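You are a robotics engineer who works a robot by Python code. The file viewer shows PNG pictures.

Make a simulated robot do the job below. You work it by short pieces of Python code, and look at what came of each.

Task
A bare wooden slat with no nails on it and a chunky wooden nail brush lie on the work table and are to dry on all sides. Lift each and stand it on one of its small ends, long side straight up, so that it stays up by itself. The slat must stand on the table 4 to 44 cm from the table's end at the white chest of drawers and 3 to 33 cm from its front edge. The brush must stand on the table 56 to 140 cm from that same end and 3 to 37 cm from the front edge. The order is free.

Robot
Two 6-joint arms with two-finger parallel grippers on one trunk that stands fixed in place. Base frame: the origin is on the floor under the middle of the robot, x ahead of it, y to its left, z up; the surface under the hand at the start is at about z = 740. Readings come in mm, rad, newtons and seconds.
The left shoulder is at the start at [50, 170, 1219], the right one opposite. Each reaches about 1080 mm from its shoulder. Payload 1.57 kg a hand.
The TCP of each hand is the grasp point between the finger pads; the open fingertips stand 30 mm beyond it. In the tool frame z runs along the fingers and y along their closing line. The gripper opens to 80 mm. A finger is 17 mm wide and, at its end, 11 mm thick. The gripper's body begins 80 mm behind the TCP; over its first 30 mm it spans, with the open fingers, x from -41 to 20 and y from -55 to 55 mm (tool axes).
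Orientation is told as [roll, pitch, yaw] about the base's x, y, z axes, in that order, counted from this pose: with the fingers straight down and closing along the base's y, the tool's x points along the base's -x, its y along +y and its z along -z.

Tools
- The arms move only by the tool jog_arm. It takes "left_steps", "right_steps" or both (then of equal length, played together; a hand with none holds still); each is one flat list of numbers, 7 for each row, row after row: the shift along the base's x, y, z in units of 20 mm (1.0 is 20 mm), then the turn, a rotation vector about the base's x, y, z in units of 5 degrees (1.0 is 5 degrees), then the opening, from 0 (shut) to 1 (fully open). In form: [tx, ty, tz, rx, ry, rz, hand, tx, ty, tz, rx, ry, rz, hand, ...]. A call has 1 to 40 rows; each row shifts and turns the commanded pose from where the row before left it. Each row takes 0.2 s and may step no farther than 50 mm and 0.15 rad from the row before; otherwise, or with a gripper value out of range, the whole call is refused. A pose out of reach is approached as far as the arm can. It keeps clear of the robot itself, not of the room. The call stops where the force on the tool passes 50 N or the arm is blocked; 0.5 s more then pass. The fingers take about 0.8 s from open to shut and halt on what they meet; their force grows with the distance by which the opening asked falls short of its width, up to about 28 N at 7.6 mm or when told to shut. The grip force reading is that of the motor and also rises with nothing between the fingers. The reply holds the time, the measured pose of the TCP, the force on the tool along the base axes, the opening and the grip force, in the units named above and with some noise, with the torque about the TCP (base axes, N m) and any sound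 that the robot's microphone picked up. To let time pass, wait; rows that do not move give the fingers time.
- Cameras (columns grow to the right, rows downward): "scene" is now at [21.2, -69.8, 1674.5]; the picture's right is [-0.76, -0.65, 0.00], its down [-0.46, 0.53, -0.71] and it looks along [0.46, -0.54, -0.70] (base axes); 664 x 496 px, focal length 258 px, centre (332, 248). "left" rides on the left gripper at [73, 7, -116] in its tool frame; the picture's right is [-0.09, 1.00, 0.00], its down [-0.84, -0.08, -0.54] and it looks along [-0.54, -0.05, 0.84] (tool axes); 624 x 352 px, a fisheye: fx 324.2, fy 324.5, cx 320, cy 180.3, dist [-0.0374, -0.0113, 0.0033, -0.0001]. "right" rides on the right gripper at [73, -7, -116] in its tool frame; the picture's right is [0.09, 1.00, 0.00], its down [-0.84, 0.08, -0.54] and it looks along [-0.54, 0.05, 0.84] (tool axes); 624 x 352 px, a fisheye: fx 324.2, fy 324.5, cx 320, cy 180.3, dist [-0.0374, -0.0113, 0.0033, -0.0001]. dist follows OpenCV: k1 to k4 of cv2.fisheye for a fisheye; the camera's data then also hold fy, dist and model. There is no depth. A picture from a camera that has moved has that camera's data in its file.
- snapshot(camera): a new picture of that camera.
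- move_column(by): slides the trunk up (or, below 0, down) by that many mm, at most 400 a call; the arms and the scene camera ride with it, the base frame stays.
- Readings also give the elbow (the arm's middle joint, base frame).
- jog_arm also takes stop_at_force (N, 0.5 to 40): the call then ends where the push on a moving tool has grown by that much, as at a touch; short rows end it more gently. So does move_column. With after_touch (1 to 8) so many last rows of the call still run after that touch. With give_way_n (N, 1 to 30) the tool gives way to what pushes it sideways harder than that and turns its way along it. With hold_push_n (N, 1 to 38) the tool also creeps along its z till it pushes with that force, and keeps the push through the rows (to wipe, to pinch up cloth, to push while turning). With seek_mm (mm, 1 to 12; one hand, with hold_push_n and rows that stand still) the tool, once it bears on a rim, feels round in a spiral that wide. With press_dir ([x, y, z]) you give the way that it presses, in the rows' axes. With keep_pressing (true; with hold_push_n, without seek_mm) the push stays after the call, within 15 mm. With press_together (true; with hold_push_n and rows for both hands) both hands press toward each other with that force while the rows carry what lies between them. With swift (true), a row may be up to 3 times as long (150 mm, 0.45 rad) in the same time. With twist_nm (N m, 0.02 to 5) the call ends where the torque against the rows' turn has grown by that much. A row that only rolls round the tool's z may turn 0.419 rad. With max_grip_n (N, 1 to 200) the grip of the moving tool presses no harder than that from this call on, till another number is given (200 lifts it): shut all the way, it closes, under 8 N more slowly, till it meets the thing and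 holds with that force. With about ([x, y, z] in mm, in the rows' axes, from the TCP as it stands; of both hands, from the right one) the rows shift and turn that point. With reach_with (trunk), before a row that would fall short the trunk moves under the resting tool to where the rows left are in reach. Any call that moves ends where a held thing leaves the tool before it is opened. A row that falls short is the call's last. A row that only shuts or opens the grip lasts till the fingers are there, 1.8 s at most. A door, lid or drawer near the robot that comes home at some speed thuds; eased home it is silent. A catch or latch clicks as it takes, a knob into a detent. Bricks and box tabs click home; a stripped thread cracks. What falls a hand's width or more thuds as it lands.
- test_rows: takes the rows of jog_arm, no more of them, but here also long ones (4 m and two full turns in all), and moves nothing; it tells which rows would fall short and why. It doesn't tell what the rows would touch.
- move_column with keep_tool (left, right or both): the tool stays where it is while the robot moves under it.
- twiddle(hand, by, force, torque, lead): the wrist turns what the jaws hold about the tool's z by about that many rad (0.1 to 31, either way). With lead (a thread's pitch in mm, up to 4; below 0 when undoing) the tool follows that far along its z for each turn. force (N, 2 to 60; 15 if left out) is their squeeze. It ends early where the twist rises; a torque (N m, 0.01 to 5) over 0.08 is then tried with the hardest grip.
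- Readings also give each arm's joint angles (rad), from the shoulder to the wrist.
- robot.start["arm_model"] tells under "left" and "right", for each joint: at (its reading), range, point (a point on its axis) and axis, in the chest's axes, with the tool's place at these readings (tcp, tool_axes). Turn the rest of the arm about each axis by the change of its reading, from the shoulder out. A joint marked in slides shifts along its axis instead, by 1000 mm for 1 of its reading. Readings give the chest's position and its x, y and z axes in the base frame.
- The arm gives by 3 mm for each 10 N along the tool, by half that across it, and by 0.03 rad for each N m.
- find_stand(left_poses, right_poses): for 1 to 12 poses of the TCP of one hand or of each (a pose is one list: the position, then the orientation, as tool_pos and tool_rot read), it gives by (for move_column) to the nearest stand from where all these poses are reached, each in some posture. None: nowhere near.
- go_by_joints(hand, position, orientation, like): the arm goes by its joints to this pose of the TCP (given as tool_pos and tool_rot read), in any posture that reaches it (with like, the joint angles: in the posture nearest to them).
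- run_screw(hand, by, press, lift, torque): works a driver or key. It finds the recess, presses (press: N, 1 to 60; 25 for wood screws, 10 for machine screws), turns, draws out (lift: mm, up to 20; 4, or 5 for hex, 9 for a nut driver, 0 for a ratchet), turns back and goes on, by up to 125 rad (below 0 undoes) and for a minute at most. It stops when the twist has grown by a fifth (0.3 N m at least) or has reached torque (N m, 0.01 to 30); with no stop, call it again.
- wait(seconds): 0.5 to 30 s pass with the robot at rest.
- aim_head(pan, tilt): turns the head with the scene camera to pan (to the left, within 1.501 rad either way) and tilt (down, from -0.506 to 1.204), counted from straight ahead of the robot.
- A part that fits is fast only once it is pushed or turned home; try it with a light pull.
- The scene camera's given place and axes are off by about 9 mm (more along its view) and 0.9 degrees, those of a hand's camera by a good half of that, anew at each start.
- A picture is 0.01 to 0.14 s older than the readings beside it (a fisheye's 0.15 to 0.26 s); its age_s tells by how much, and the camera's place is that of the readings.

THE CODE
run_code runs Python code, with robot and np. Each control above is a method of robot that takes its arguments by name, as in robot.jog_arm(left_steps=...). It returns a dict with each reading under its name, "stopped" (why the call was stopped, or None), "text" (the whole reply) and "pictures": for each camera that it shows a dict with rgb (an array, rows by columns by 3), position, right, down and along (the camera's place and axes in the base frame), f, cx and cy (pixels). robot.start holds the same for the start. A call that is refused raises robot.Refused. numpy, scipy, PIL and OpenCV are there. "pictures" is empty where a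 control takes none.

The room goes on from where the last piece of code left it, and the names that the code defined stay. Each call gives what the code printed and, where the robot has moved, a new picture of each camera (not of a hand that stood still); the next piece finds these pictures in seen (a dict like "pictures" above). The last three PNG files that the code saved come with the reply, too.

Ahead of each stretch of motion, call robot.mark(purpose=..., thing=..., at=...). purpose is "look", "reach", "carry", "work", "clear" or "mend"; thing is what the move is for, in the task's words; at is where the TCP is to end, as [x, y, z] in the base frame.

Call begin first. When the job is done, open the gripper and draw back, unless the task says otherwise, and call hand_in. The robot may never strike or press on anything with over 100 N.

Request:
begin()

```text
The code runs in /workdir/runs/start0.
time: 0.0
left_tool_pos: [793.6, 169.1, 997.6]
left_tool_rot: [0.0, 0.001, -0.001]
left_wrist_force: [0.8, -0.9, 0.4]
left_ft_torque: [0.0, 0.0, -0.01]
left_opening: 79.8
left_grip_force: 0.1
left_joint angles: [0.0, 0.0, 0.159, 0.183, 0.0, -1.571, 0.0]
left_elbow: [694.0, 170.5, 1217.9]
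right_tool_pos: [348.7, -524.7, 997.9]
right_tool_rot: [0.0, 0.0, 0.0]
right_wrist_force: [-0.8, 0.6, 0.8]
right_ft_torque: [0.01, 0.0, 0.01]
right_opening: 80.0
right_grip_force: 0.2
right_joint angles: [0.873, 0.0, 0.031, 0.031, 0.0, -1.571, -0.873]
right_elbow: [284.9, -450.1, 1215.7]
trunk travel left (down, up): [-724.0, 246.0]
chest position: [0.9, -1.2, 1218.7]
chest axes: [[1.0, 0.0002, -0.0011], [-0.0002, 1.0, 0.0005], [0.0011, -0.0005, 1.0]]
head pan, tilt: [-0.86, 0.775]
at 0 s; pictures: scene, right, left
```

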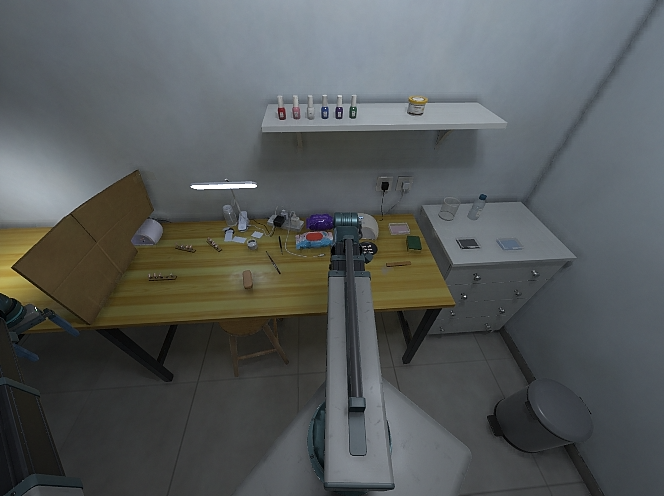

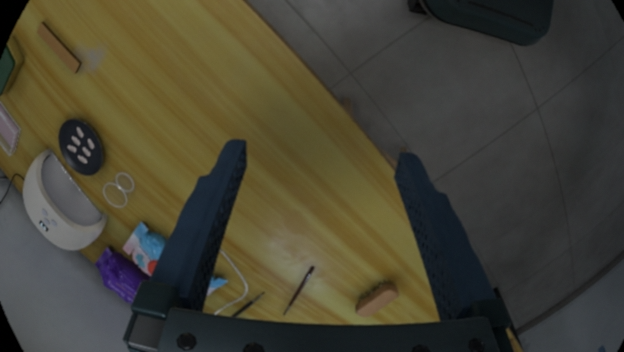

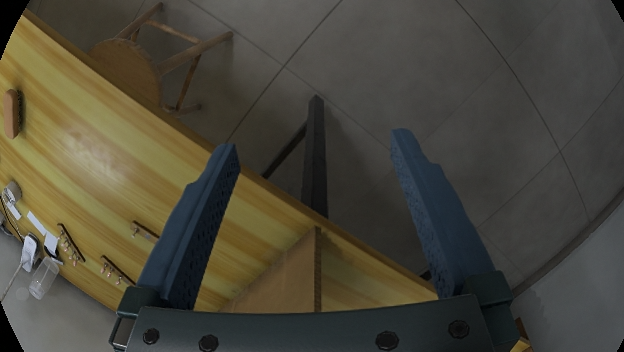

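```python
import numpy as np, cv2, json
from PIL import Image
s=robot.start
print(s.keys())
for k,v in s['pictures'].items():
    print(k,{a:(b if a!='rgb' else b.shape) for a,b in v.items()})
print(json.dumps(s['arm_model'],default=lambda o:np.array(o).tolist()))
P0=s['pictures']
def up(p,box,k,fn):
    im=Image.fromarray(p['rgb']).crop(box); im=im.resize((im.width*k,im.height*k),Image.BICUBIC); im.save(fn)
up(P0['scene'],(80,160,340,360),5,'a.png')
up(P0['scene'],(320,160,580,360),5,'b.png')
up(P0['right'],(0,0,624,352),2,'c.png')
```

```text
dict_keys(['stopped', 'text', 'time', 'left_tool_pos', 'left_tool_rot', 'left_wrist_force', 'left_ft_torque', 'left_opening', 'left_grip_force', 'left_joint angles', 'left_elbow', 'right_tool_pos', 'right_tool_rot', 'right_wrist_force', 'right_ft_torque', 'right_opening', 'right_grip_force', 'right_joint angles', 'right_elbow', 'trunk travel left (down, up)', 'chest position', 'chest axes', 'head pan, tilt', 'pictures', 'arm_model'])
scene {'position': array([  21.2,  -69.8, 1674.5]), 'right': array([-7.585e-01, -6.516e-01,  5.000e-04]), 'down': array([-0.4567,  0.5311, -0.7137]), 'along': array([ 0.4648, -0.5416, -0.7004]), 'f': 257.5, 'cx': 332.0, 'cy': 248.0, 'age_s': 0.033, 'rgb': (496, 664, 3)}
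right {'position': array([ 274.7, -531.1, 1115.6]), 'right': array([-9.320e-02,  9.956e-01,  9.000e-04]), 'down': array([0.8372, 0.0779, 0.5413]), 'along': array([ 0.5389,  0.0512, -0.8408]), 'f': 324.2, 'cx': 320.0, 'cy': 180.3, 'fy': 324.5, 'dist': array([-0.0374, -0.0113,  0.0033, -0.0001]), 'model': 'fisheye', 'age_s': 0.178, 'rgb': (352, 624, 3)}
left {'position': array([ 721.7,  176.3, 1113.9]), 'right': array([9.320e-02, 9.957e-01, 5.000e-04]), 'down': array([ 0.8376, -0.0786,  0.5406]), 'along': array([ 0.5383, -0.05  , -0.8412]), 'f': 324.2, 'cx': 320.0, 'cy': 180.3, 'fy': 324.5, 'dist': array([-0.0374, -0.0113,  0.0033, -0.0001]), 'model': 'fisheye', 'age_s': 0.211, 'rgb': (352, 624, 3)}
{"left": {"at": [0.0, 0.0, 0.15882, 0.18378, 0.0, -1.5708, 0.0], "range": [[-1.8675, 1.8675], [0.0, 0.0], [0.0, 0.24435], [0.0, 0.24435], [-2.86234, 2.86234], [-2.00713, 2.00713], [-3.00197, 3.00197]], "point": [[48.7, 170.6, -109.3], [48.6, 170.6, 0.7], [487.4, 170.6, 1.2], [691.2, 170.6, 1.4], [691.2, 170.6, 1.4], [791.2, 170.6, 1.5], [791.3, 170.6, -63.5]], "axis": [[-0.0011, 0.0005, 1.0], [0.0, 0.0, 0.0], [1.0, 0.0, 0.0012], [1.0, 0.0, 0.0012], [-1.0, 0.0, -0.0012], [0.0, -1.0, 0.0005], [-0.0011, 0.0005, 1.0]], "slides": [false, false, true, true, false, false, false], "tcp": [791.4, 170.5, -218.5], "tool_axes": [[-1.0, 0.0, -0.0011], [0.0, 1.0, -0.0005], [0.0011, -0.0005, -1.0]]}, "right": {"at": [0.87214, 0.00017, 0.03072, 0.03072, 0.00017, -1.57062, -0.87232], "range": [[-1.8675, 1.8675], [0.0, 0.0], [0.0, 0.24435], [0.0, 0.24435], [-2.86234, 2.86234], [-2.00713, 2.00713], [-3.00197, 3.00197]], "point": [[48.7, -169.4, -109.1], [48.6, -169.4, 0.9], [248.5, -407.4, 1.2], [281.2, -446.3, 1.3], [281.2, -446.3, 1.3], [345.5, -522.8, 1.4], [345.6, -522.9, -63.6]], "axis": [[0.0011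, -0.0005, -1.0], [0.0, 0.0, 0.0], [0.6432, -0.7657, 0.0012], [0.6432, -0.7657, 0.0012], [0.6432, -0.7657, 0.0012], [-0.7657, -0.6431, -0.0007], [0.0015, -0.0006, -1.0]], "slides": [false, false, true, true, false, false, false], "tcp": [345.8, -523.0, -218.6], "tool_axes": [[-1.0, -0.0002, -0.0015], [-0.0002, 1.0, -0.0006], [0.0015, -0.0006, -1.0]]}}
at 0 s; pictures: a.png, b.png, c.png
```

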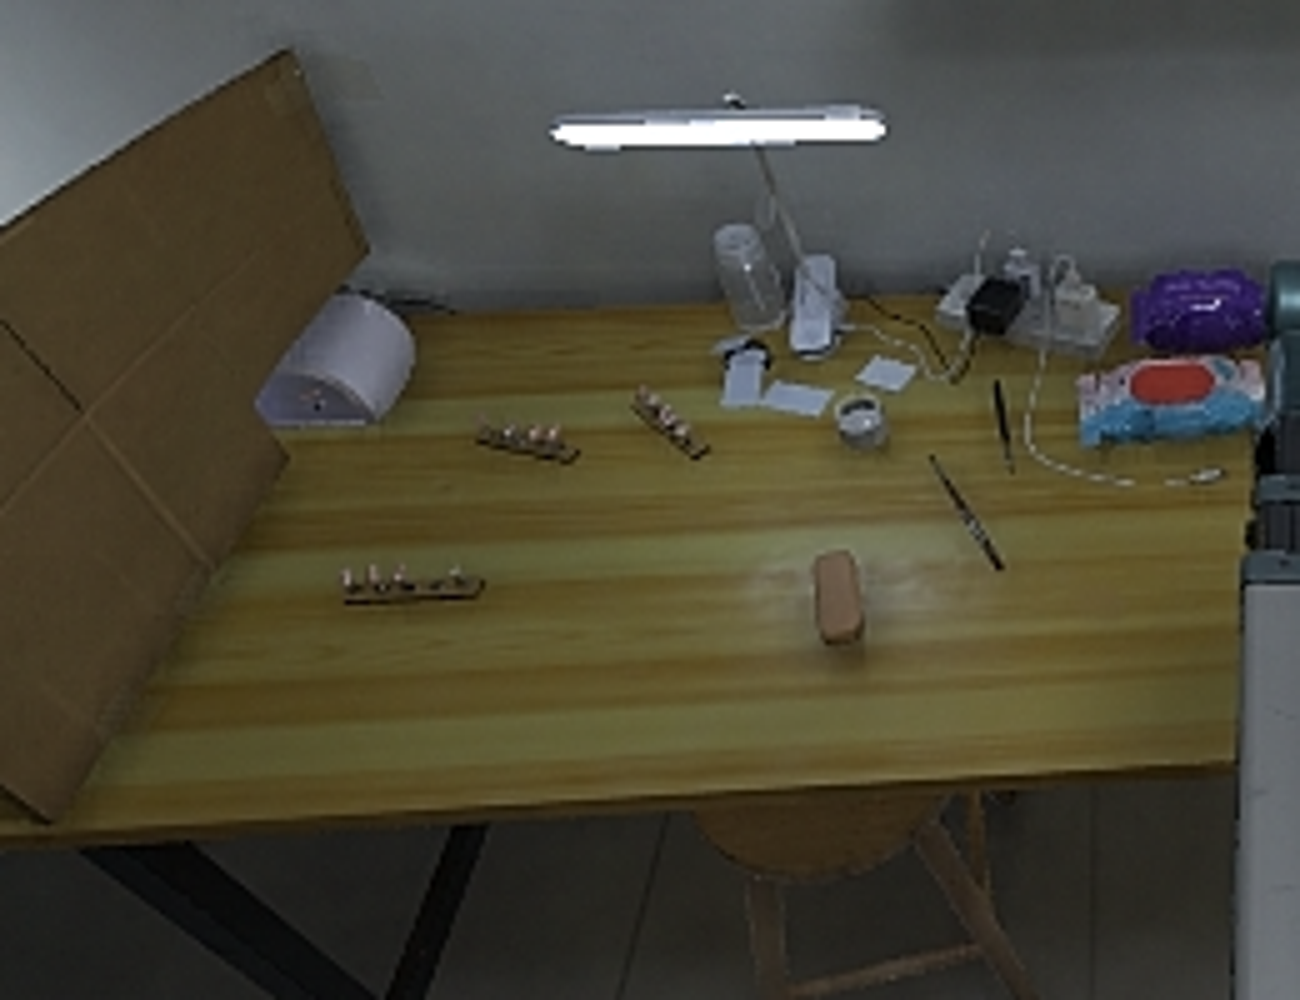

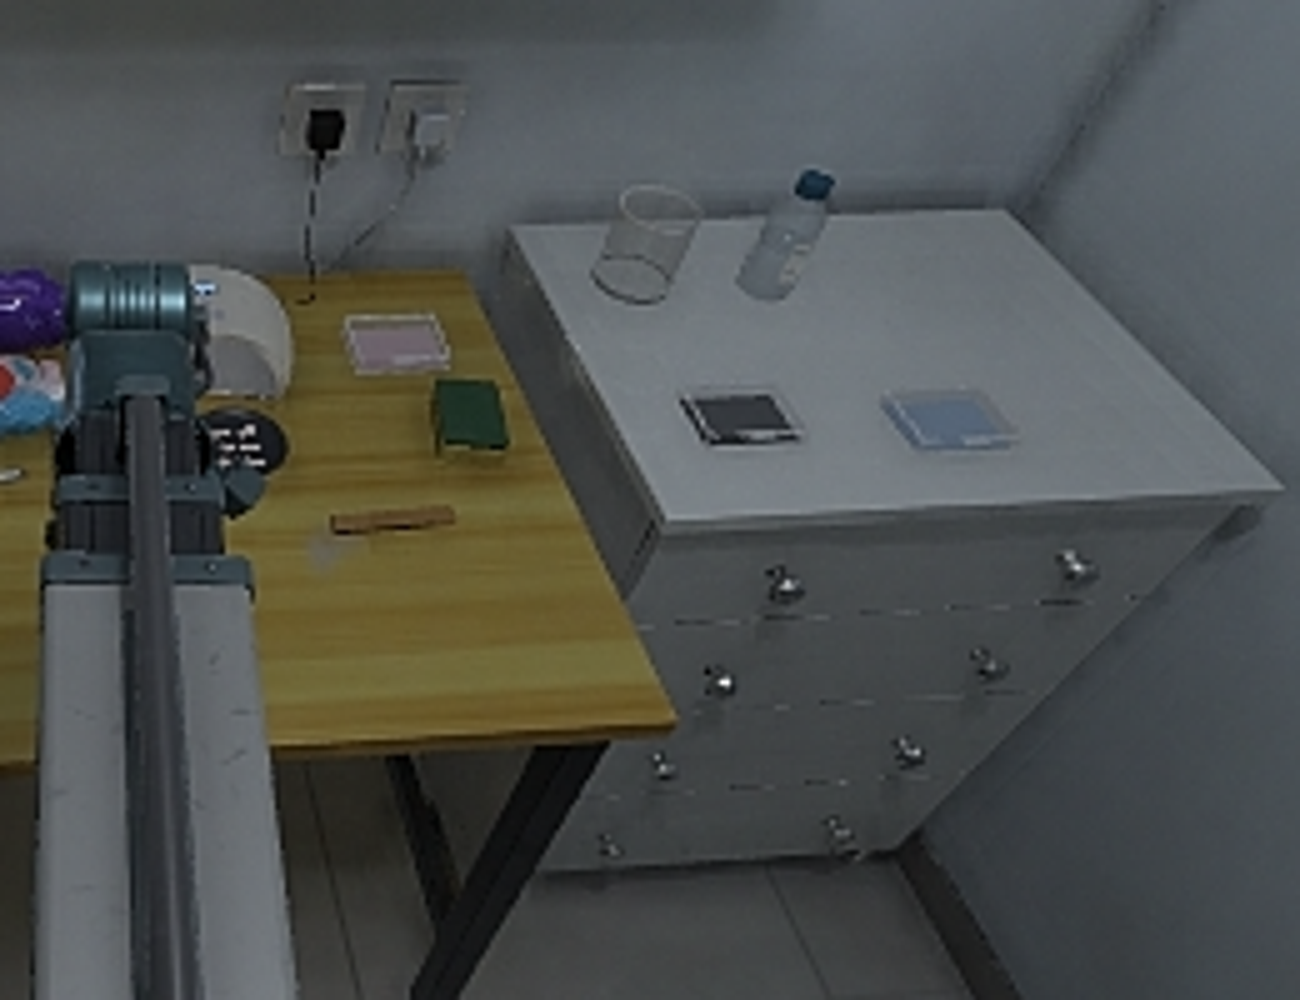

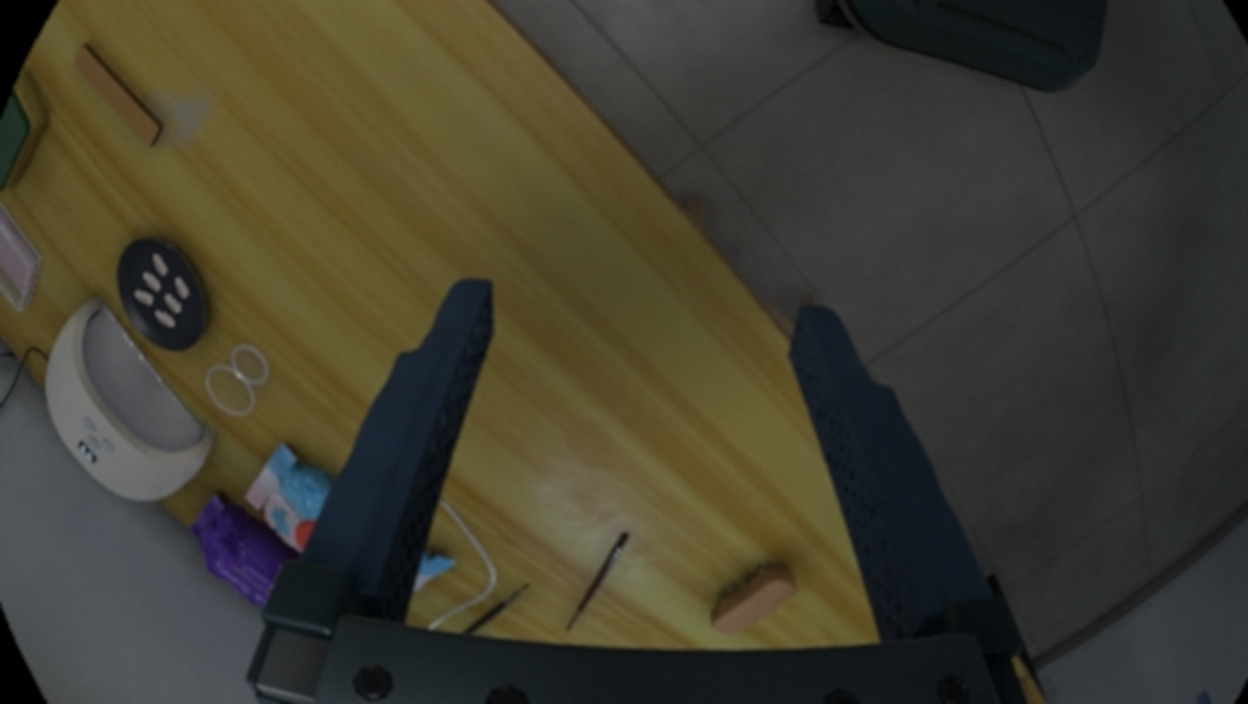

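```python
from scipy.spatial.transform import Rotation as Rot
def ray(p,u,v):
    if p.get('model')=='fisheye':
        K=np.array([[p['f'],0,p['cx']],[0,p['fy'],p['cy']],[0,0,1.]])
        x,y=(u-p['cx'])/p['f'],(v-p['cy'])/p['fy']
        td=np.hypot(x,y); t=td; k=p['dist']
        for _ in range(20):
            t=t-(t*(1+k[0]*t**2+k[1]*t**4+k[2]*t**6+k[3]*t**8)-td)/(1+3*k[0]*t**2+5*k[1]*t**4+7*k[2]*t**6+9*k[3]*t**8)
        d=np.array([np.sin(t)*x/td,np.sin(t)*y/td,np.cos(t)])
    else:
        d=np.array([(u-p['cx'])/p['f'],(v-p['cy'])/p['f'],1.])
    w=d[0]*p['right']+d[1]*p['down']+d[2]*p['along']
    return w/np.linalg.norm(w)
def hit(p,u,v,z=740):
    r=ray(p,u,v); o=np.array(p['position']); return o+r*(z-o[2])/r[2]
def proj(p,X):
    d=np.array(X,float)-p['position']; c=np.array([d@p['right'],d@p['down'],d@p['along']])
    if p.get('model')=='fisheye':
        r=np.hypot(c[0],c[1]); t=np.arctan2(r,c[2]); k=p['dist']
        td=t*(1+k[0]*t**2+k[1]*t**4+k[2]*t**6+k[3]*t**8)
        return np.array([p['cx']+p['f']*td*c[0]/r,p['cy']+p['fy']*td*c[1]/r])
    return np.array([p['cx']+p['f']*c[0]/c[2],p['cy']+p['f']*c[1]/c[2]])
def tri(obs):
    A=np.zeros((3,3));b=np.zeros(3)
    for p,u,v in obs:
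        r=ray(p,u,v);M=np.eye(3)-np.outer(r,r);A+=M;b+=M@p['position']
    X=np.linalg.solve(A,b)
    return X,[np.round(proj(p,X)-[u,v],1) for p,u,v in obs]
np.set_printoptions(precision=3,suppress=True)
S,R_,L_=P0['scene'],P0['right'],P0['left']
for n,(u,v) in dict(fr=(320+677/5,160+722/5),br=(320+464/5,160+271/5),f1=(80+1230/5,160+760/5),f2=(80+50/5,160+836/5),sl1=(320+332/5,160+522/5),sl2=(320+454/5,160+513/5),b1=(80+832/5,160+552/5),b2=(80+842/5,160+642/5)).items():
    print(n,hit(S,u-.5,v-.5))
print('R slat',hit(R_,40,25),hit(R_,78,68))
print('R brush',hit(R_,358,312,770),hit(R_,396,289,770))
print('R edge',hit(R_,246,0),hit(R_,394,170))
print('L edge',hit(L_,24,12),hit(L_,205,150),hit(L_,420,280))
print(tri([(S,320+332/5-.5,160+522/5-.5),(R_,78,68)]))
print(tri([(S,320+454/5-.5,160+513/5-.5),(R_,40,25)]))
print(tri([(S,247.1,277.7),(R_,377,300),(L_,8,113)]))
up(R_,(20,5,120,95),10,'a.png');up(R_,(335,260,425,335),12,'b.png');up(L_,(0,70,70,160),10,'c.png')
```

```text
fr [  25.176 -875.567  740.   ]
br [  467.622 -1329.143   740.   ]
f1 [ 417.134 -490.107  740.   ]
f2 [1078.267  168.516  740.   ]
sl1 [ 369.997 -879.804  740.   ]
sl2 [ 285.562 -968.058  740.   ]
b1 [ 855.422 -411.744  740.   ]
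b2 [ 760.551 -353.774  740.   ]
R slat [ 271.189 -966.383  740.   ] [ 354.714 -876.975  740.   ]
R brush [ 784.031 -410.977  770.   ] [ 710.048 -355.76   770.   ]
R edge [ 281.759 -614.228  740.   ] [ 489.211 -408.314  740.   ]
L edge [ 595.032 -291.621  740.   ] [897.696   3.111 740.   ] [1199.849  320.295  740.   ]
(array([ 338.617, -806.519,  820.465]), [array([-0.2,  0.6]), array([-1.9,  1.1])])
(array([ 272.901, -927.694,  777.507]), [array([-0.1,  0.7]), array([-1.8,  1.5])])
(array([ 759.644, -375.646,  772.409]), [array([3.3, 2.8]), array([2.1, 6. ]), array([0.8, 4.9])])
at 0 s; pictures: a.png, b.png, c.png
```

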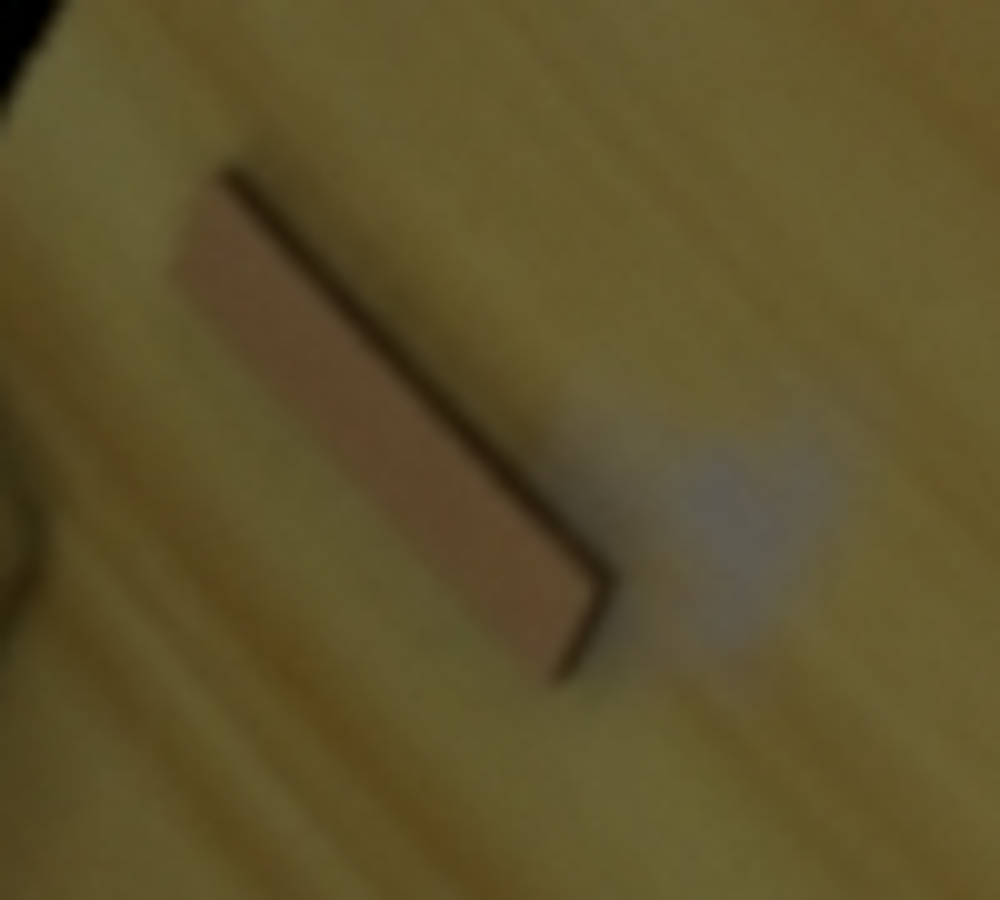

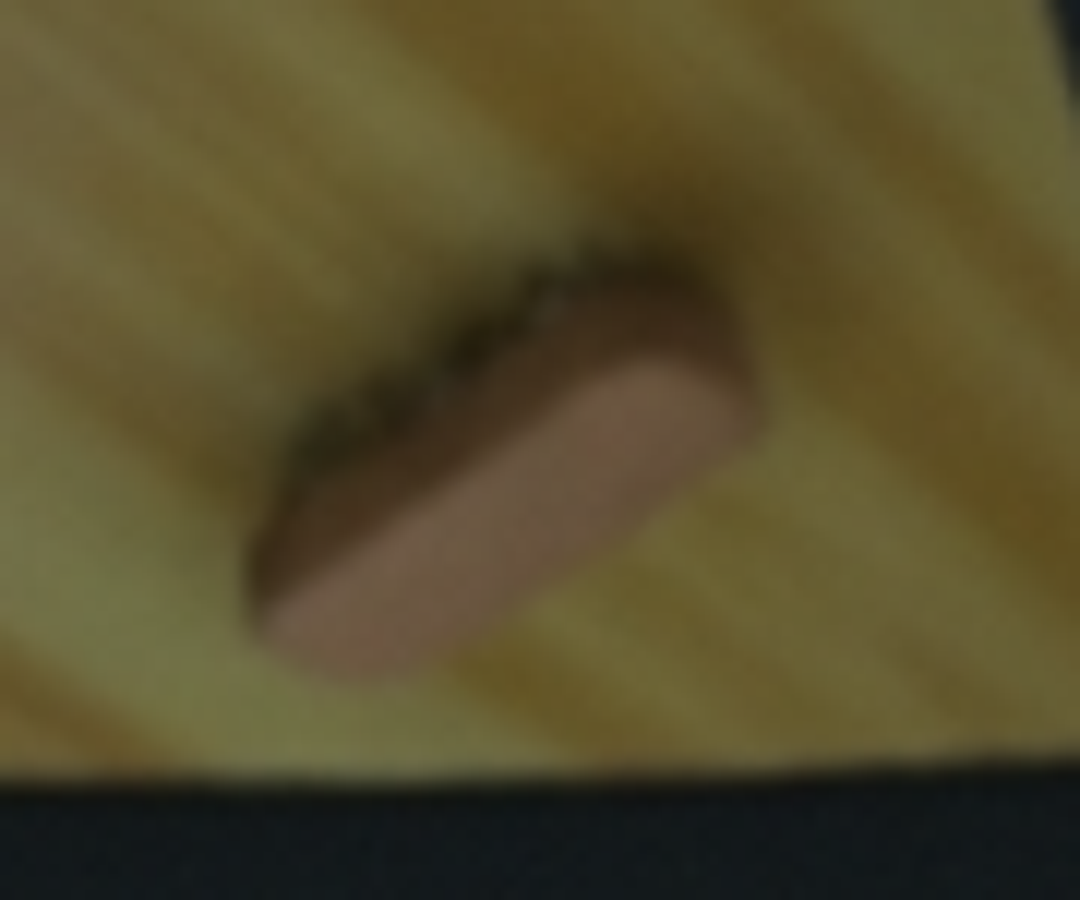

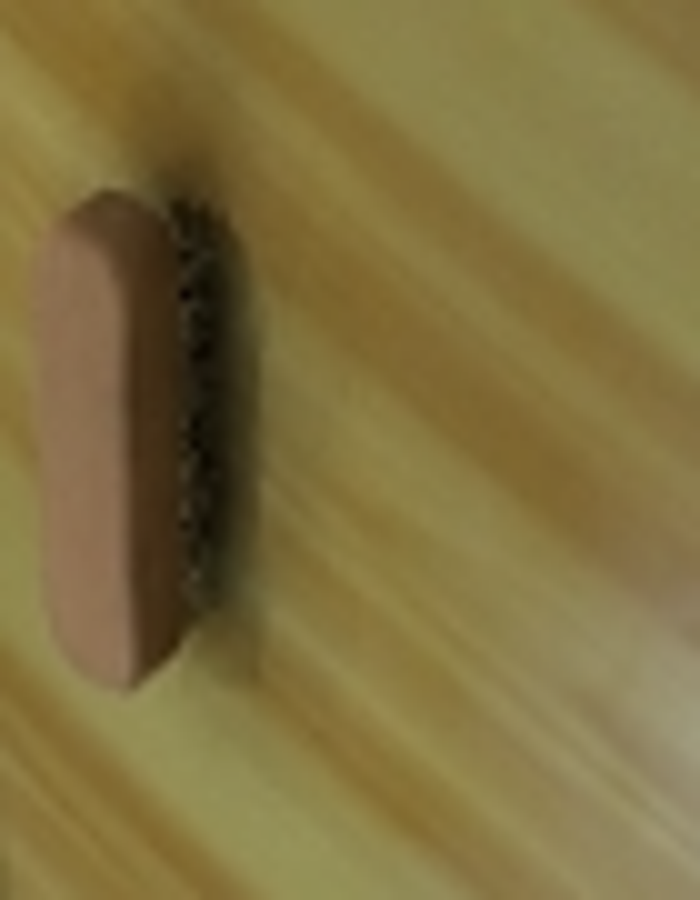

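```python
def T(rows):
    r=robot.test_rows(right_steps=list(np.array(rows,float).ravel())); print(r['text']); return r
T([[0,0,-2,0,0,0,1]])
T([[0,0,-10,0,0,0,1]])
T([[18,7,-5,0,0,-7,1],[0,0,-5,0,0,0,1]])
print(robot.find_stand(right_poses=[[750,-383,790,0,0,-0.64]])['text'])
print(robot.find_stand(right_poses=[[750,-383,790,0,0,-0.64],[750,-383,890,0,0,-0.64]])['text'])
print(robot.find_stand(right_poses=[[750,-383,790,0,0.35,-0.64]])['text'])
print(robot.find_stand(right_poses=[[750,-383,820,0,-1.1,-0.64]])['text'])
```

```text
right hand would fall short: row 1 (row 1: the arm can't take that pose from this posture; short by 40.0 mm and 0.0 rad; no clear posture reaches the last pose from here; with reach_with the robot looks for a place from which the rows are in reach)
right hand would fall short: row 1 (row 1: the arm can't take that pose from this posture; short by 200.0 mm and 0.0 rad; the last pose is in reach with the trunk moved by -200.0 mm; with reach_with the robot looks for a place from which the rows are in reach)
right hand would fall short: row 1, 2 (row 1: the arm can't take that pose from this posture; short by 394.0 mm and 0.611 rad; the last pose is in reach with the trunk moved by -200.0 mm; with reach_with the robot looks for a place from which the rows are in reach)
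by: None
by: None
by: None
by: -300.0
at 0 s; pictures: scene
```

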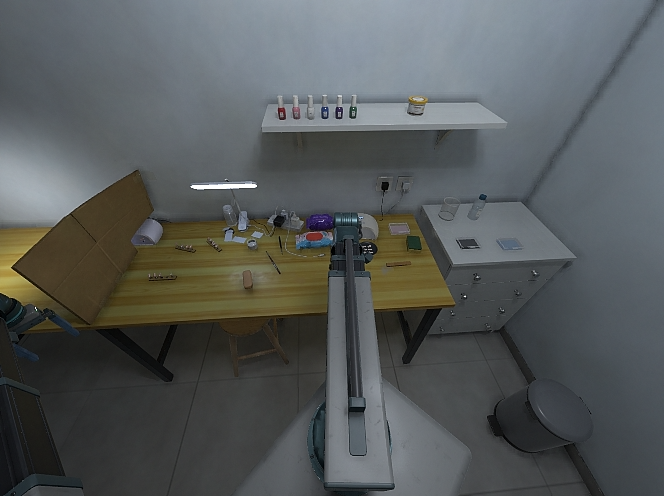

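```python
T([[0,0,-0.1,0,0,0,1]])
T([[0,0,-0.25,0,0,0,1]])
T([[0,0,-0.5,0,0,0,1]])
T([[0,0,-1,0,0,0,1]])
T([[0,0,1,0,0,0,1]])
T([[18,7,0,0,0,-7,1]])
print(robot.test_rows(right_steps=[0,0,-1,0,0,0,1],left_steps=[0,0,-1,0,0,0,1])['text'])
a=np.radians(45)
T([[220*np.sin(a)/20,0,220*(1-np.cos(a))/20,0,-9,0,1]])
```

```text
every row is in reach
right hand would fall short: row 1 (row 1: the arm can't take that pose from this posture; short by 5.0 mm and 0.0 rad; no clear posture reaches the last pose from here; with reach_with the robot looks for a place from which the rows are in reach)
right hand would fall short: row 1 (row 1: the arm can't take that pose from this posture; short by 10.0 mm and 0.0 rad; no clear posture reaches the last pose from here; with reach_with the robot looks for a place from which the rows are in reach)
right hand would fall short: row 1 (row 1: the arm can't take that pose from this posture; short by 20.0 mm and 0.0 rad; no clear posture reaches the last pose from here; with reach_with the robot looks for a place from which the rows are in reach)
right hand would fall short: row 1 (row 1: the arm can't take that pose from this posture; short by 20.0 mm and 0.0 rad; no clear posture reaches the last pose from here; with reach_with the robot looks for a place from which the rows are in reach)
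every row is in reach
left hand would fall short: row 1 (row 1: the arm can't take that pose from this posture; short by 20.0 mm and 0.0 rad; no clear posture reaches the last pose from here; with reach_with the robot looks for a place from which the rows are in reach)
right hand would fall short: row 1 (row 1: the arm can't take that pose from this posture; short by 20.0 mm and 0.0 rad; no clear posture reaches the last pose from here; with reach_with the robot looks for a place from which the rows are in reach)
right hand would fall short: row 1 (row 1: the arm can't take that pose from this posture; short by 165.0 mm and 0.785 rad; another posture of the arm reaches the last pose; with reach_with the robot looks for a place from which the rows are in reach)
at 0 s; pictures: scene
```

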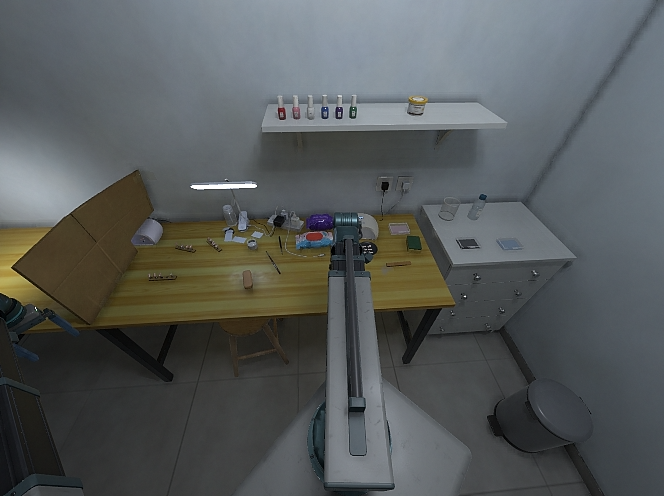

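```python
from scipy.spatial.transform import Slerp
R0=np.diag([-1.,1,-1]); LW=220.
def Rt(rpy): return Rot.from_euler('xyz',rpy).as_matrix()@R0
def rpy(R): return Rot.from_matrix(R@R0.T).as_euler('xyz')
def Ryp(yaw,pitch,roll=0): return Rt(np.radians([roll,pitch,yaw]))
SH=np.array([50.,-170.])
def ik(p,R):
    w=p-LW*R[:,2]; d=w[:2]-SH; ya=np.arctan2(d[1],d[0])
    A=Rot.from_euler('z',ya).as_matrix(); M=A.T@R
    z=M[:,2]; q6=-np.arccos(z[0]); q5=np.arctan2(z[1],-z[2])
    B=Rot.from_euler('x',q5).as_matrix()@Rot.from_euler('y',-(q6+np.pi/2)).as_matrix()@R0
    N=B.T@M; q7=np.arctan2(N[1,0],N[0,0])
    return np.array([-np.degrees(ya),np.linalg.norm(d),*np.degrees([q5,q6,q7]),w[2]])
def plan(p0,Ra,pxy,Rb,g0,g1,n=None,vmax=35,wmax=0.12):
    w0=p0-LW*Ra[:,2]; w1=np.array([pxy[0],pxy[1],0.])-LW*Rb[:,2]; w1[2]=w0[2]
    sl=Slerp([0,1],Rot.from_matrix([Ra,Rb]))
    for m in ([n] if n else range(2,41)):
        t=np.linspace(0,1,m+1); u=0.35*t+0.65*(1-np.cos(np.pi*t))/2
        Rs=sl(np.clip(u,0,1)).as_matrix(); ps=w0+(w1-w0)*u[:,None]+LW*Rs[:,:,2]
        dp=np.diff(ps,axis=0); dr=np.array([Rot.from_matrix(Rs[i+1]@Rs[i].T).as_rotvec() for i in range(m)])
        if np.linalg.norm(dp,axis=1).max()<vmax and np.linalg.norm(dr,axis=1).max()<wmax: break
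    rows=np.c_[dp/20,np.degrees(dr)/5,g0+(g1-g0)*u[1:]]
    return rows,ps,Rs
def show(r):
    print({k:(np.round(r[k],3).tolist() if r[k] is not None and not isinstance(r[k],str) else r[k]) for k in r if k.startswith('right_') or k in('stopped','time','chest position','left_tool_pos','left_wrist_force') or 'sound' in k})
C0=np.array([25.,-870.]); es=np.array([.707,.707]); ed=np.array([.707,-.707])
def sd(p): return np.array([(p[:2]-C0)@es,(p[:2]-C0)@ed])
def xy(s_,d_): return C0+s_*es+d_*ed
cp=np.array(s['right_tool_pos']); cR=Rt(s['right_tool_rot'])
print(ik(cp,cR))
Rg=Ryp(143,45); print(Rg)
bc=np.array([752,-381.]); bd=np.array([.8,-.6])
rows,ps,Rs=plan(cp,cR,bc-19*bd,Rg,1,1)
print(len(rows)); 
for p,R in list(zip(ps,Rs))[::4]: print(p,ik(p,R))
print(ik(ps[-1],Rs[-1]))
T(rows)
print('stool',tri([(S,245,322),(L_,122,78)]))
```

```text
[  49.899  463.717    0.     -90.     -49.899 1217.9  ]
[[ 0.565 -0.602  0.565]
 [-0.426 -0.799 -0.426]
 [ 0.707 -0.    -0.707]]
30
[ 348.7 -524.7  997.9] [  49.899  463.717    0.     -90.     -49.899 1217.9  ]
[ 364.523 -522.371  998.537] [  46.547  462.993   -3.657  -87.623  -56.473 1217.9  ]
[ 397.819 -518.895 1002.412] [  40.908  465.36    -9.462  -83.218  -67.297 1217.9  ]
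[ 453.202 -511.151 1012.03 ] [  33.766  475.028  -16.12   -76.924  -81.201 1217.9  ]
[ 527.918 -492.117 1026.792] [  26.321  493.878  -21.896  -69.424  -97.036 1217.9  ]
[ 608.491 -458.319 1042.374] [  19.738  519.416  -25.246  -61.897 -113.618 1217.9  ]
[ 677.486 -416.724 1054.181] [  14.739  545.669  -25.748  -55.711 -129.193 1217.9  ]
[ 723.513 -381.209 1060.719] [  11.572  566.037  -24.553  -51.765 -141.188 1217.9  ]
[  10.669  572.457  -23.92   -50.673 -145.012 1217.9  ]
every row is in reach
stool (array([ 809.366, -295.838,  465.875]), [array([ 0. , -0.2]), array([ 0.2, -0.4])])
at 0 s; pictures: scene
```

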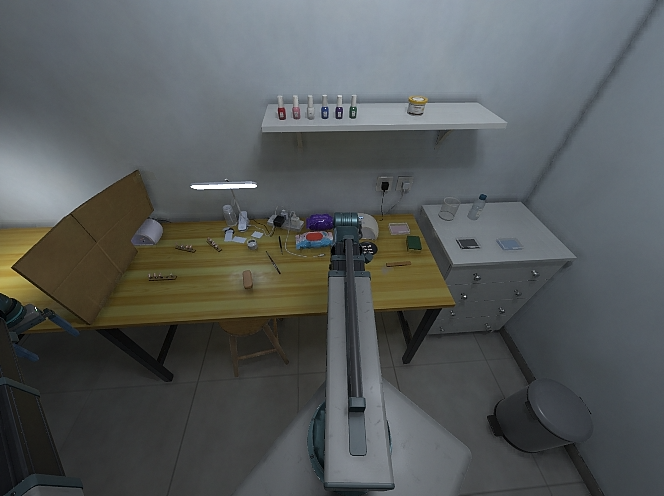

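```python
def jog(rows,**k):
    global cp,cR,last
    r=robot.jog_arm(right_steps=[float(x) for x in np.array(rows).ravel()],**k)
    for w in np.array(rows,float):
        cp=cp+20*w[:3]; cR=Rot.from_rotvec(np.radians(5*w[3:6])).as_matrix()@cR
    last=r; show(r); print('cmd',cp,rpy(cR)); return r
def col(by,**k):
    global cp,last
    r=robot.move_column(by=float(by),**k); cp=cp+[0,0,by]; last=r; show(r); print('cmd',cp,rpy(cR)); return r
rows,ps,Rs=plan(cp,cR,bc-19*bd,Rg,1,1,vmax=42,wmax=0.14)
robot.mark(purpose='reach',thing='wooden nail brush',at=[float(ps[-1][0]),float(ps[-1][1]),774.])
r=jog(rows); print(r['text'])
B1=robot.snapshot(camera='right')['pictures']['right']
up(B1,(0,0,624,352),2,'a.png')
```

```text
{'stopped': None, 'time': 6.2, 'left_tool_pos': [793.6, 169.3, 997.2], 'left_wrist_force': [0.4, 0.0, -0.2], 'right_tool_pos': [735.5, -368.0, 1062.0], 'right_tool_rot': [-0.002, 0.786, 2.497], 'right_wrist_force': [0.4, -0.4, 1.0], 'right_ft_torque': [-0.01, 0.02, -0.01], 'right_opening': 80.0, 'right_grip_force': 0.0, 'right_joint angles': [0.187, 0.0, 0.084, 0.084, -0.415, -0.881, -2.532], 'right_elbow': [511.0, -257.7, 1222.7], 'chest position': [1.4, -0.8, 1218.7]}
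cmd [ 736.8   -369.6   1062.337] [0.    0.785 2.496]
time: 6.2
left_tool_pos: [793.6, 169.3, 997.2]
left_tool_rot: [0.0, 0.001, -0.001]
left_wrist_force: [0.4, 0.0, -0.2]
left_ft_torque: [-0.02, 0.02, 0.0]
left_opening: 79.8
left_grip_force: 0.0
left_joint angles: [0.0, 0.0, 0.159, 0.183, 0.0, -1.571, 0.0]
left_elbow: [691.8, 170.4, 1221.0]
right_tool_pos: [735.5, -368.0, 1062.0]
right_tool_rot: [-0.002, 0.786, 2.497]
right_wrist_force: [0.4, -0.4, 1.0]
right_ft_torque: [-0.01, 0.02, -0.01]
right_opening: 80.0
right_grip_force: 0.0
right_joint angles: [0.187, 0.0, 0.084, 0.084, -0.415, -0.881, -2.532]
right_elbow: [511.0, -257.7, 1222.7]
right joints allow a turn about the tool's z of: [5.411, -0.349]
trunk travel left (down, up): [-724.0, 246.0]
chest position: [1.4, -0.8, 1218.7]
chest axes: [[1.0, 0.0, -0.0015], [0.0, 1.0, 0.0002], [0.0015, -0.0002, 1.0]]
head pan, tilt: [-0.86, 0.775]
at 6 s; pictures: scene, right, a.png
```

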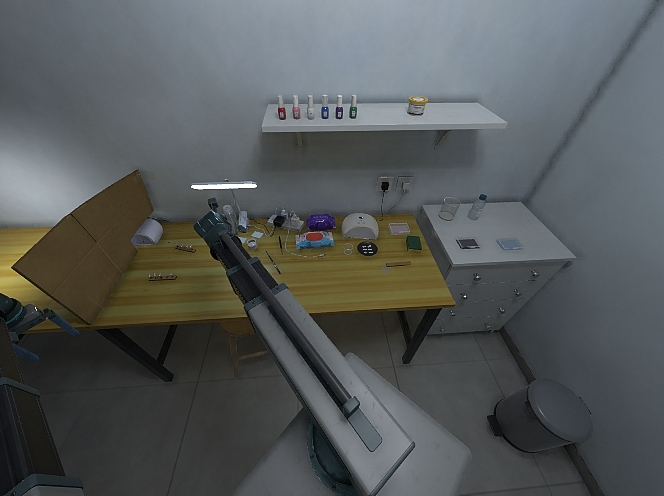

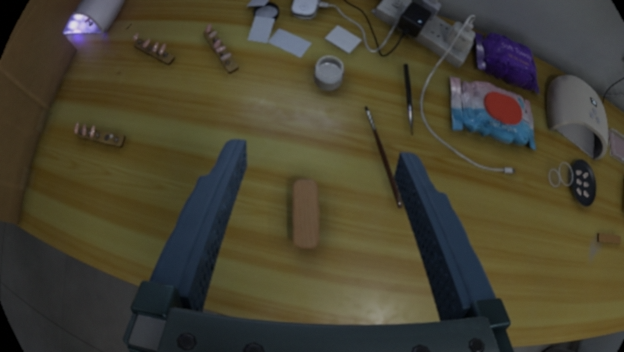

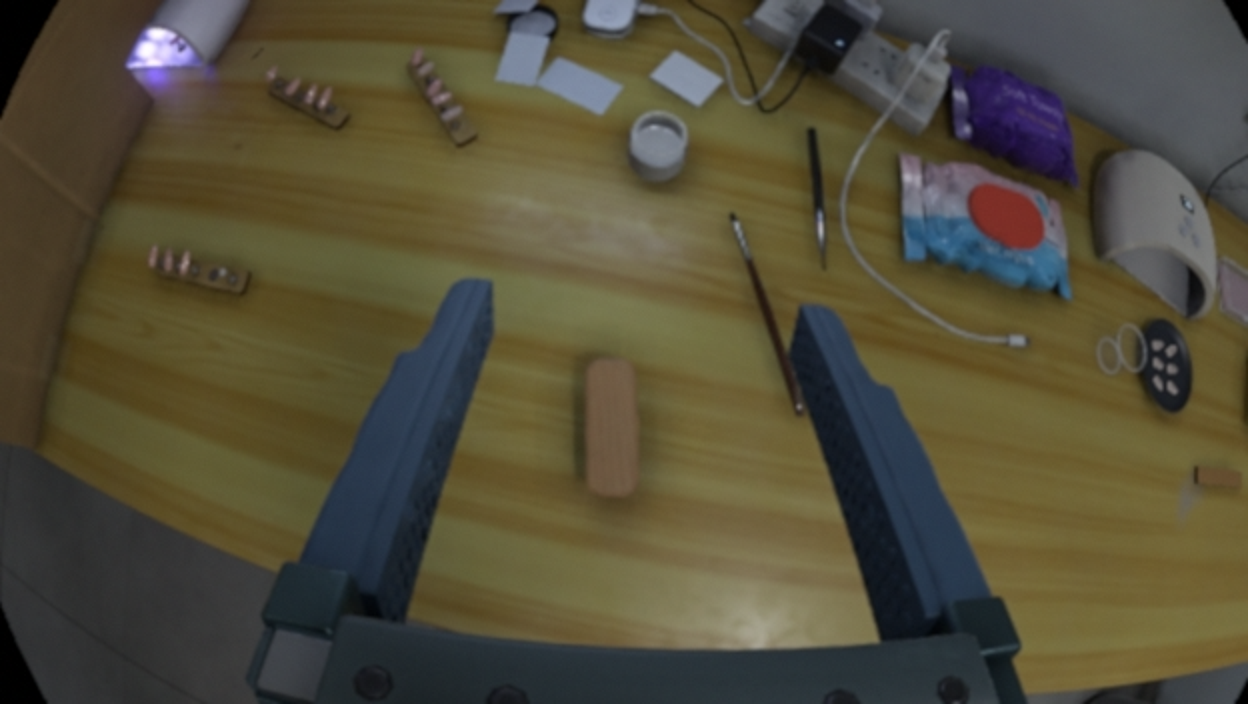

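```python
S1=seen['scene']
print(hit(B1,305,179,773),hit(B1,305.5,248,773))
print(tri([(B1,305,213.5),(R_,377.3,303),(L_,8,115)]))
print('tip of thin brush',tri([(B1,399.5,205),(R_,312.5,267)]))
print('slat end',tri([(B1,598,237.5),(R_,78,68)]))
r=col(-200)
B2=robot.snapshot(camera='right')['pictures']['right']
up(B1,(260,160,350,270),9,'a.png')
up(B2,(200,100,440,330),5,'b.png')
```

```text
[ 787.862 -402.387  773.   ] [ 710.723 -353.449  773.   ]
(array([ 752.047, -379.026,  770.042]), [array([-0.3, -2.3]), array([ 0.8, -0.3]), array([-0.3, -1.1])])
tip of thin brush (array([ 687.147, -503.248,  744.252]), [array([ 0.7, -1. ]), array([ 1. , -0.4])])
slat end (array([ 352.451, -866.971,  744.149]), [array([ 1.4, -1.3]), array([ 2.7, -1.3])])
{'stopped': None, 'time': 9.0, 'left_tool_pos': [793.9, 170.2, 797.2], 'left_wrist_force': [0.7, -1.1, 0.0], 'right_tool_pos': [734.8, -368.4, 861.7], 'right_tool_rot': [-0.001, 0.788, 2.497], 'right_wrist_force': [0.0, 0.7, -0.4], 'right_ft_torque': [0.03, 0.02, -0.01], 'right_opening': 80.0, 'right_grip_force': 0.0, 'right_joint angles': [0.185, 0.0, 0.084, 0.084, -0.417, -0.88, -2.531], 'right_elbow': [508.7, -255.2, 1019.1], 'chest position': [0.8, 0.6, 1018.5]}
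cmd [ 736.8   -369.6    862.337] [0.    0.785 2.496]
at 9 s; pictures: scene, right, left, a.png, b.png
```

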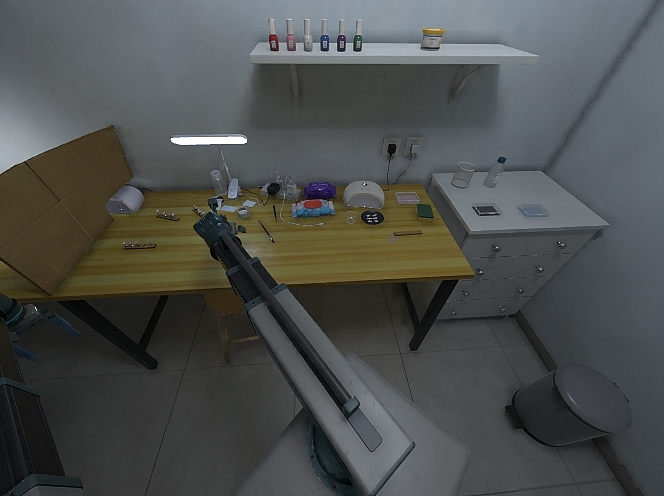

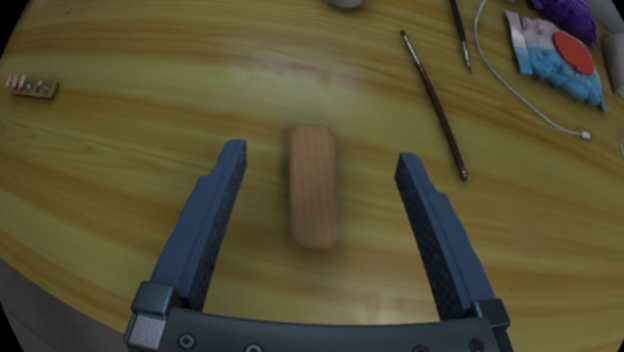

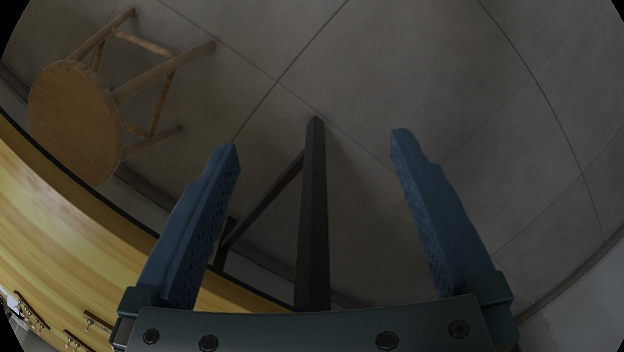

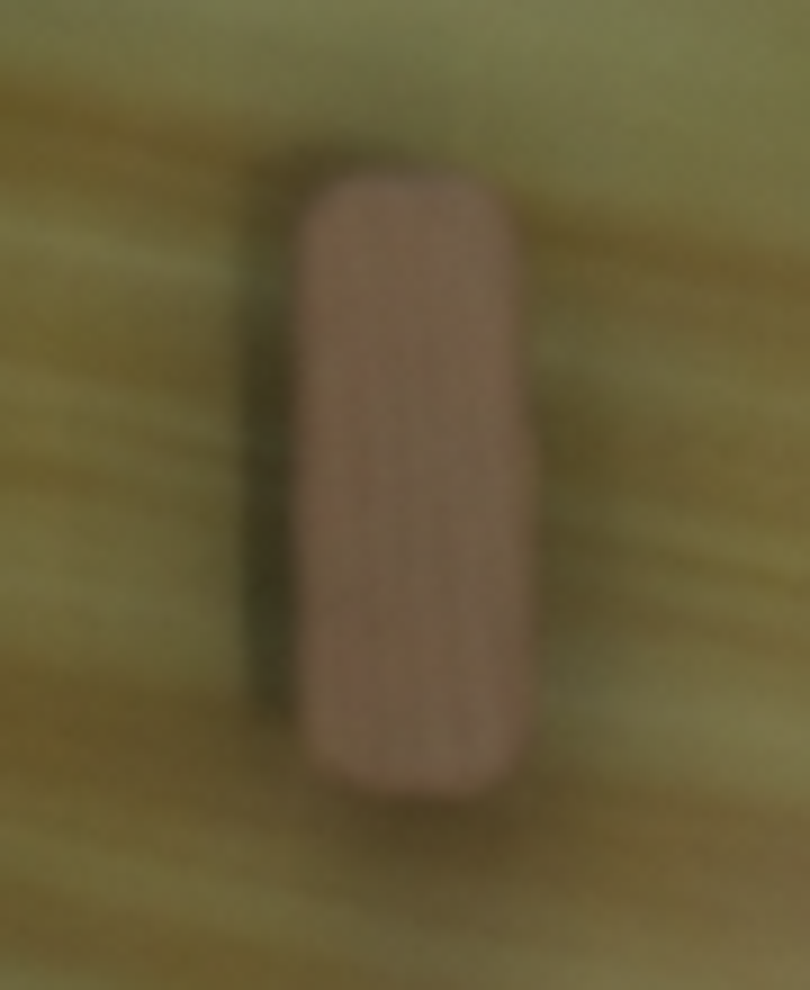

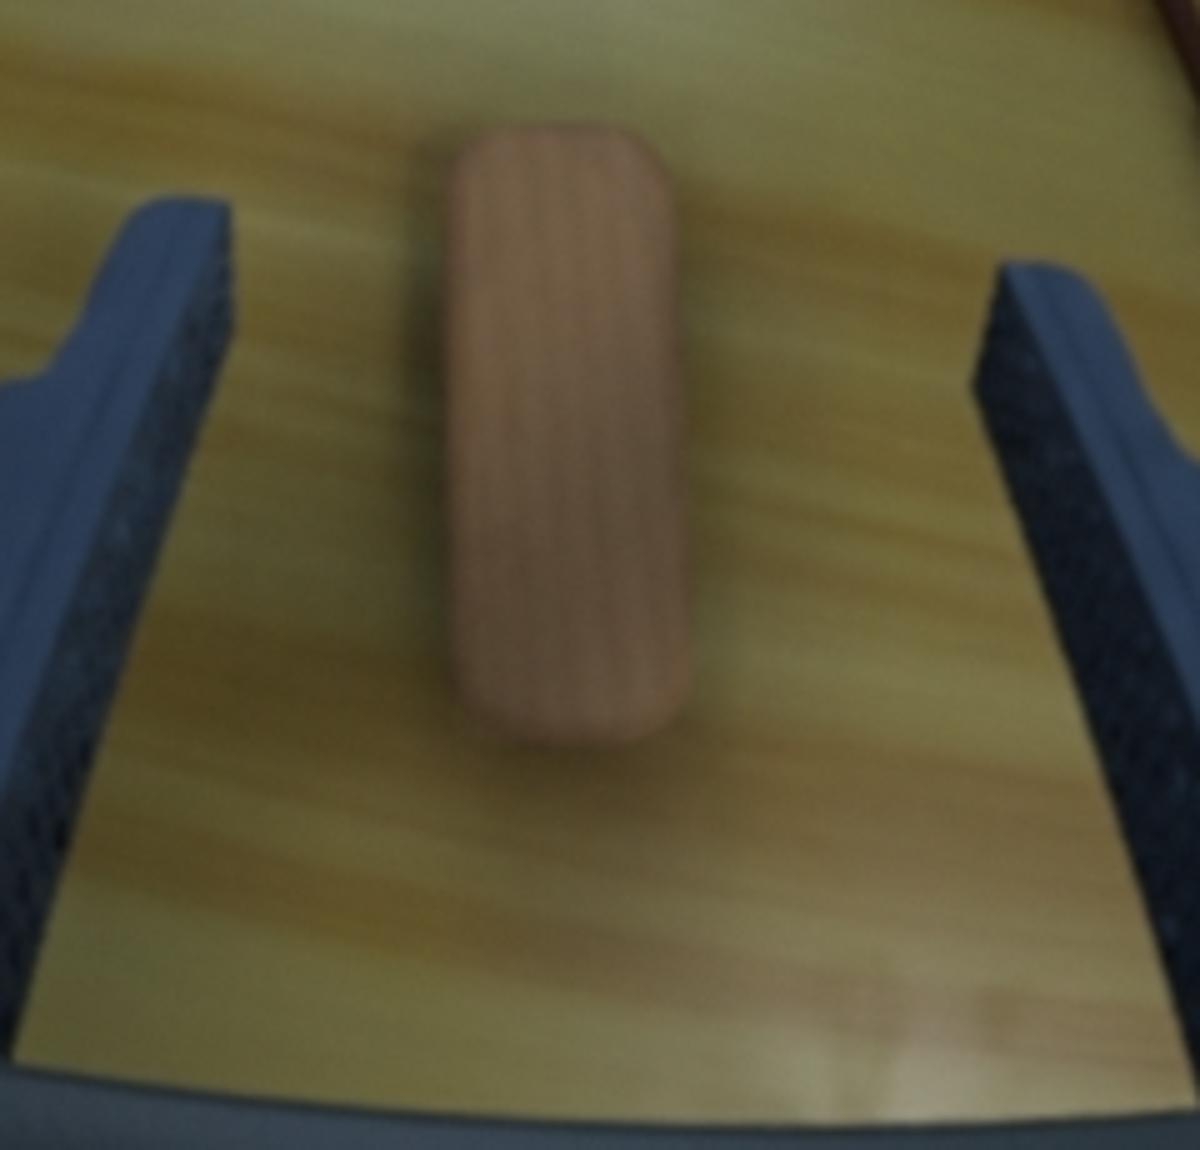

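```python
def tool(r): return np.array(r['right_tool_pos']),Rt(r['right_tool_rot'])
def avg(cam='right',n=6):
    rs=[robot.snapshot(camera=cam) for _ in range(n)]
    ps=[x['pictures'][cam] for x in rs]; p=dict(ps[-1])
    p['rgb']=np.mean([q['rgb'] for q in ps],0).round().astype(np.uint8)
    for k in('position','right','down','along'): p[k]=np.mean([q[k] for q in ps],0)
    return p
print(robot.snapshot(camera='right').keys())
B2=avg()
tp,tR=tool(last)
print('cam in tool',tR.T@(B2['position']-tp),tR.T@B2['right'],tR.T@B2['down'],tR.T@B2['along'])
for X in [(8.5,-40,30),(-8.5,-40,30),(8.5,40,30),(-8.5,40,30),(0,0,0),(8.5,-40,-40),(8.5,40,-40)]:
    print(X,proj(B2,tp+tR@np.array(X)))
def ortho(p,c,ax,z,W=160,H=160,k=6,gain=1.8):
    ax=np.array(ax)/np.linalg.norm(ax); rt=np.array([ax[1],-ax[0]])
    uu,vv=np.meshgrid((np.arange(W*k)+.5)/k-W/2,H/2-(np.arange(H*k)+.5)/k)
    X=np.stack([c[0]+uu*rt[0]+vv*ax[0],c[1]+uu*rt[1]+vv*ax[1],np.full_like(uu,z)],-1)-p['position']
    cx,cy,cz=X@p['right'],X@p['down'],X@p['along']
    if p.get('model')=='fisheye':
        r=np.hypot(cx,cy);t=np.arctan2(r,cz);kk=p['dist'];td=t*(1+kk[0]*t**2+kk[1]*t**4+kk[2]*t**6+kk[3]*t**8)
        mu,mv=p['cx']+p['f']*td*cx/r,p['cy']+p['fy']*td*cy/r
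    else: mu,mv=p['cx']+p['f']*cx/cz,p['cy']+p['f']*cy/cz
    im=cv2.remap(p['rgb'],mu.astype('f4'),mv.astype('f4'),cv2.INTER_CUBIC)
    im=np.clip(im*gain,0,255).astype(np.uint8)
    for a in range(-W//20*10,W//2+1,10):
        for b in range(-H//20*10,H//2+1,10):
            cv2.circle(im,(int((a+W/2)*k),int((H/2-b)*k)),3 if (a==0 or b==0) else 1,(0,255,255),-1)
    return im
Image.fromarray(np.hstack([ortho(p,bc,bd,773,80,140) for p in(B1,B2,R_,L_)])).save('a.png')
print('thin brush',tri([(B1,399.5,205),(B2,464,178),(R_,312.5,267)]),tri([(B1,366,108),(B2,403,32),(R_,284,314)]))
```

```text
dict_keys(['stopped', 'text', 'taken', 'pictures'])
cam in tool [  74.248   -6.544 -116.492] [0.093 0.996 0.001] [-0.837  0.079 -0.542] [-0.539  0.049  0.841]
(8.5, -40, 30) [241.537 126.299]
(-8.5, -40, 30) [242.182 155.952]
(8.5, 40, 30) [399.101 139.781]
(-8.5, 40, 30) [392.559 168.235]
(0, 0, 0) [319.39  179.206]
(8.5, -40, -40) [197.555 214.358]
(8.5, 40, -40) [440.145 231.771]
thin brush (array([ 686.118, -502.142,  743.585]), [array([0.4, 0.1]), array([ 1.2, -3.3]), array([ 1.7, -1. ])]) (array([ 838.233, -548.478,  744.06 ]), [array([ 0.7, -0.8]), array([ 0.8, -2.2]), array([ 1.5, -1.2])])
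at 9 s; pictures: a.png
```

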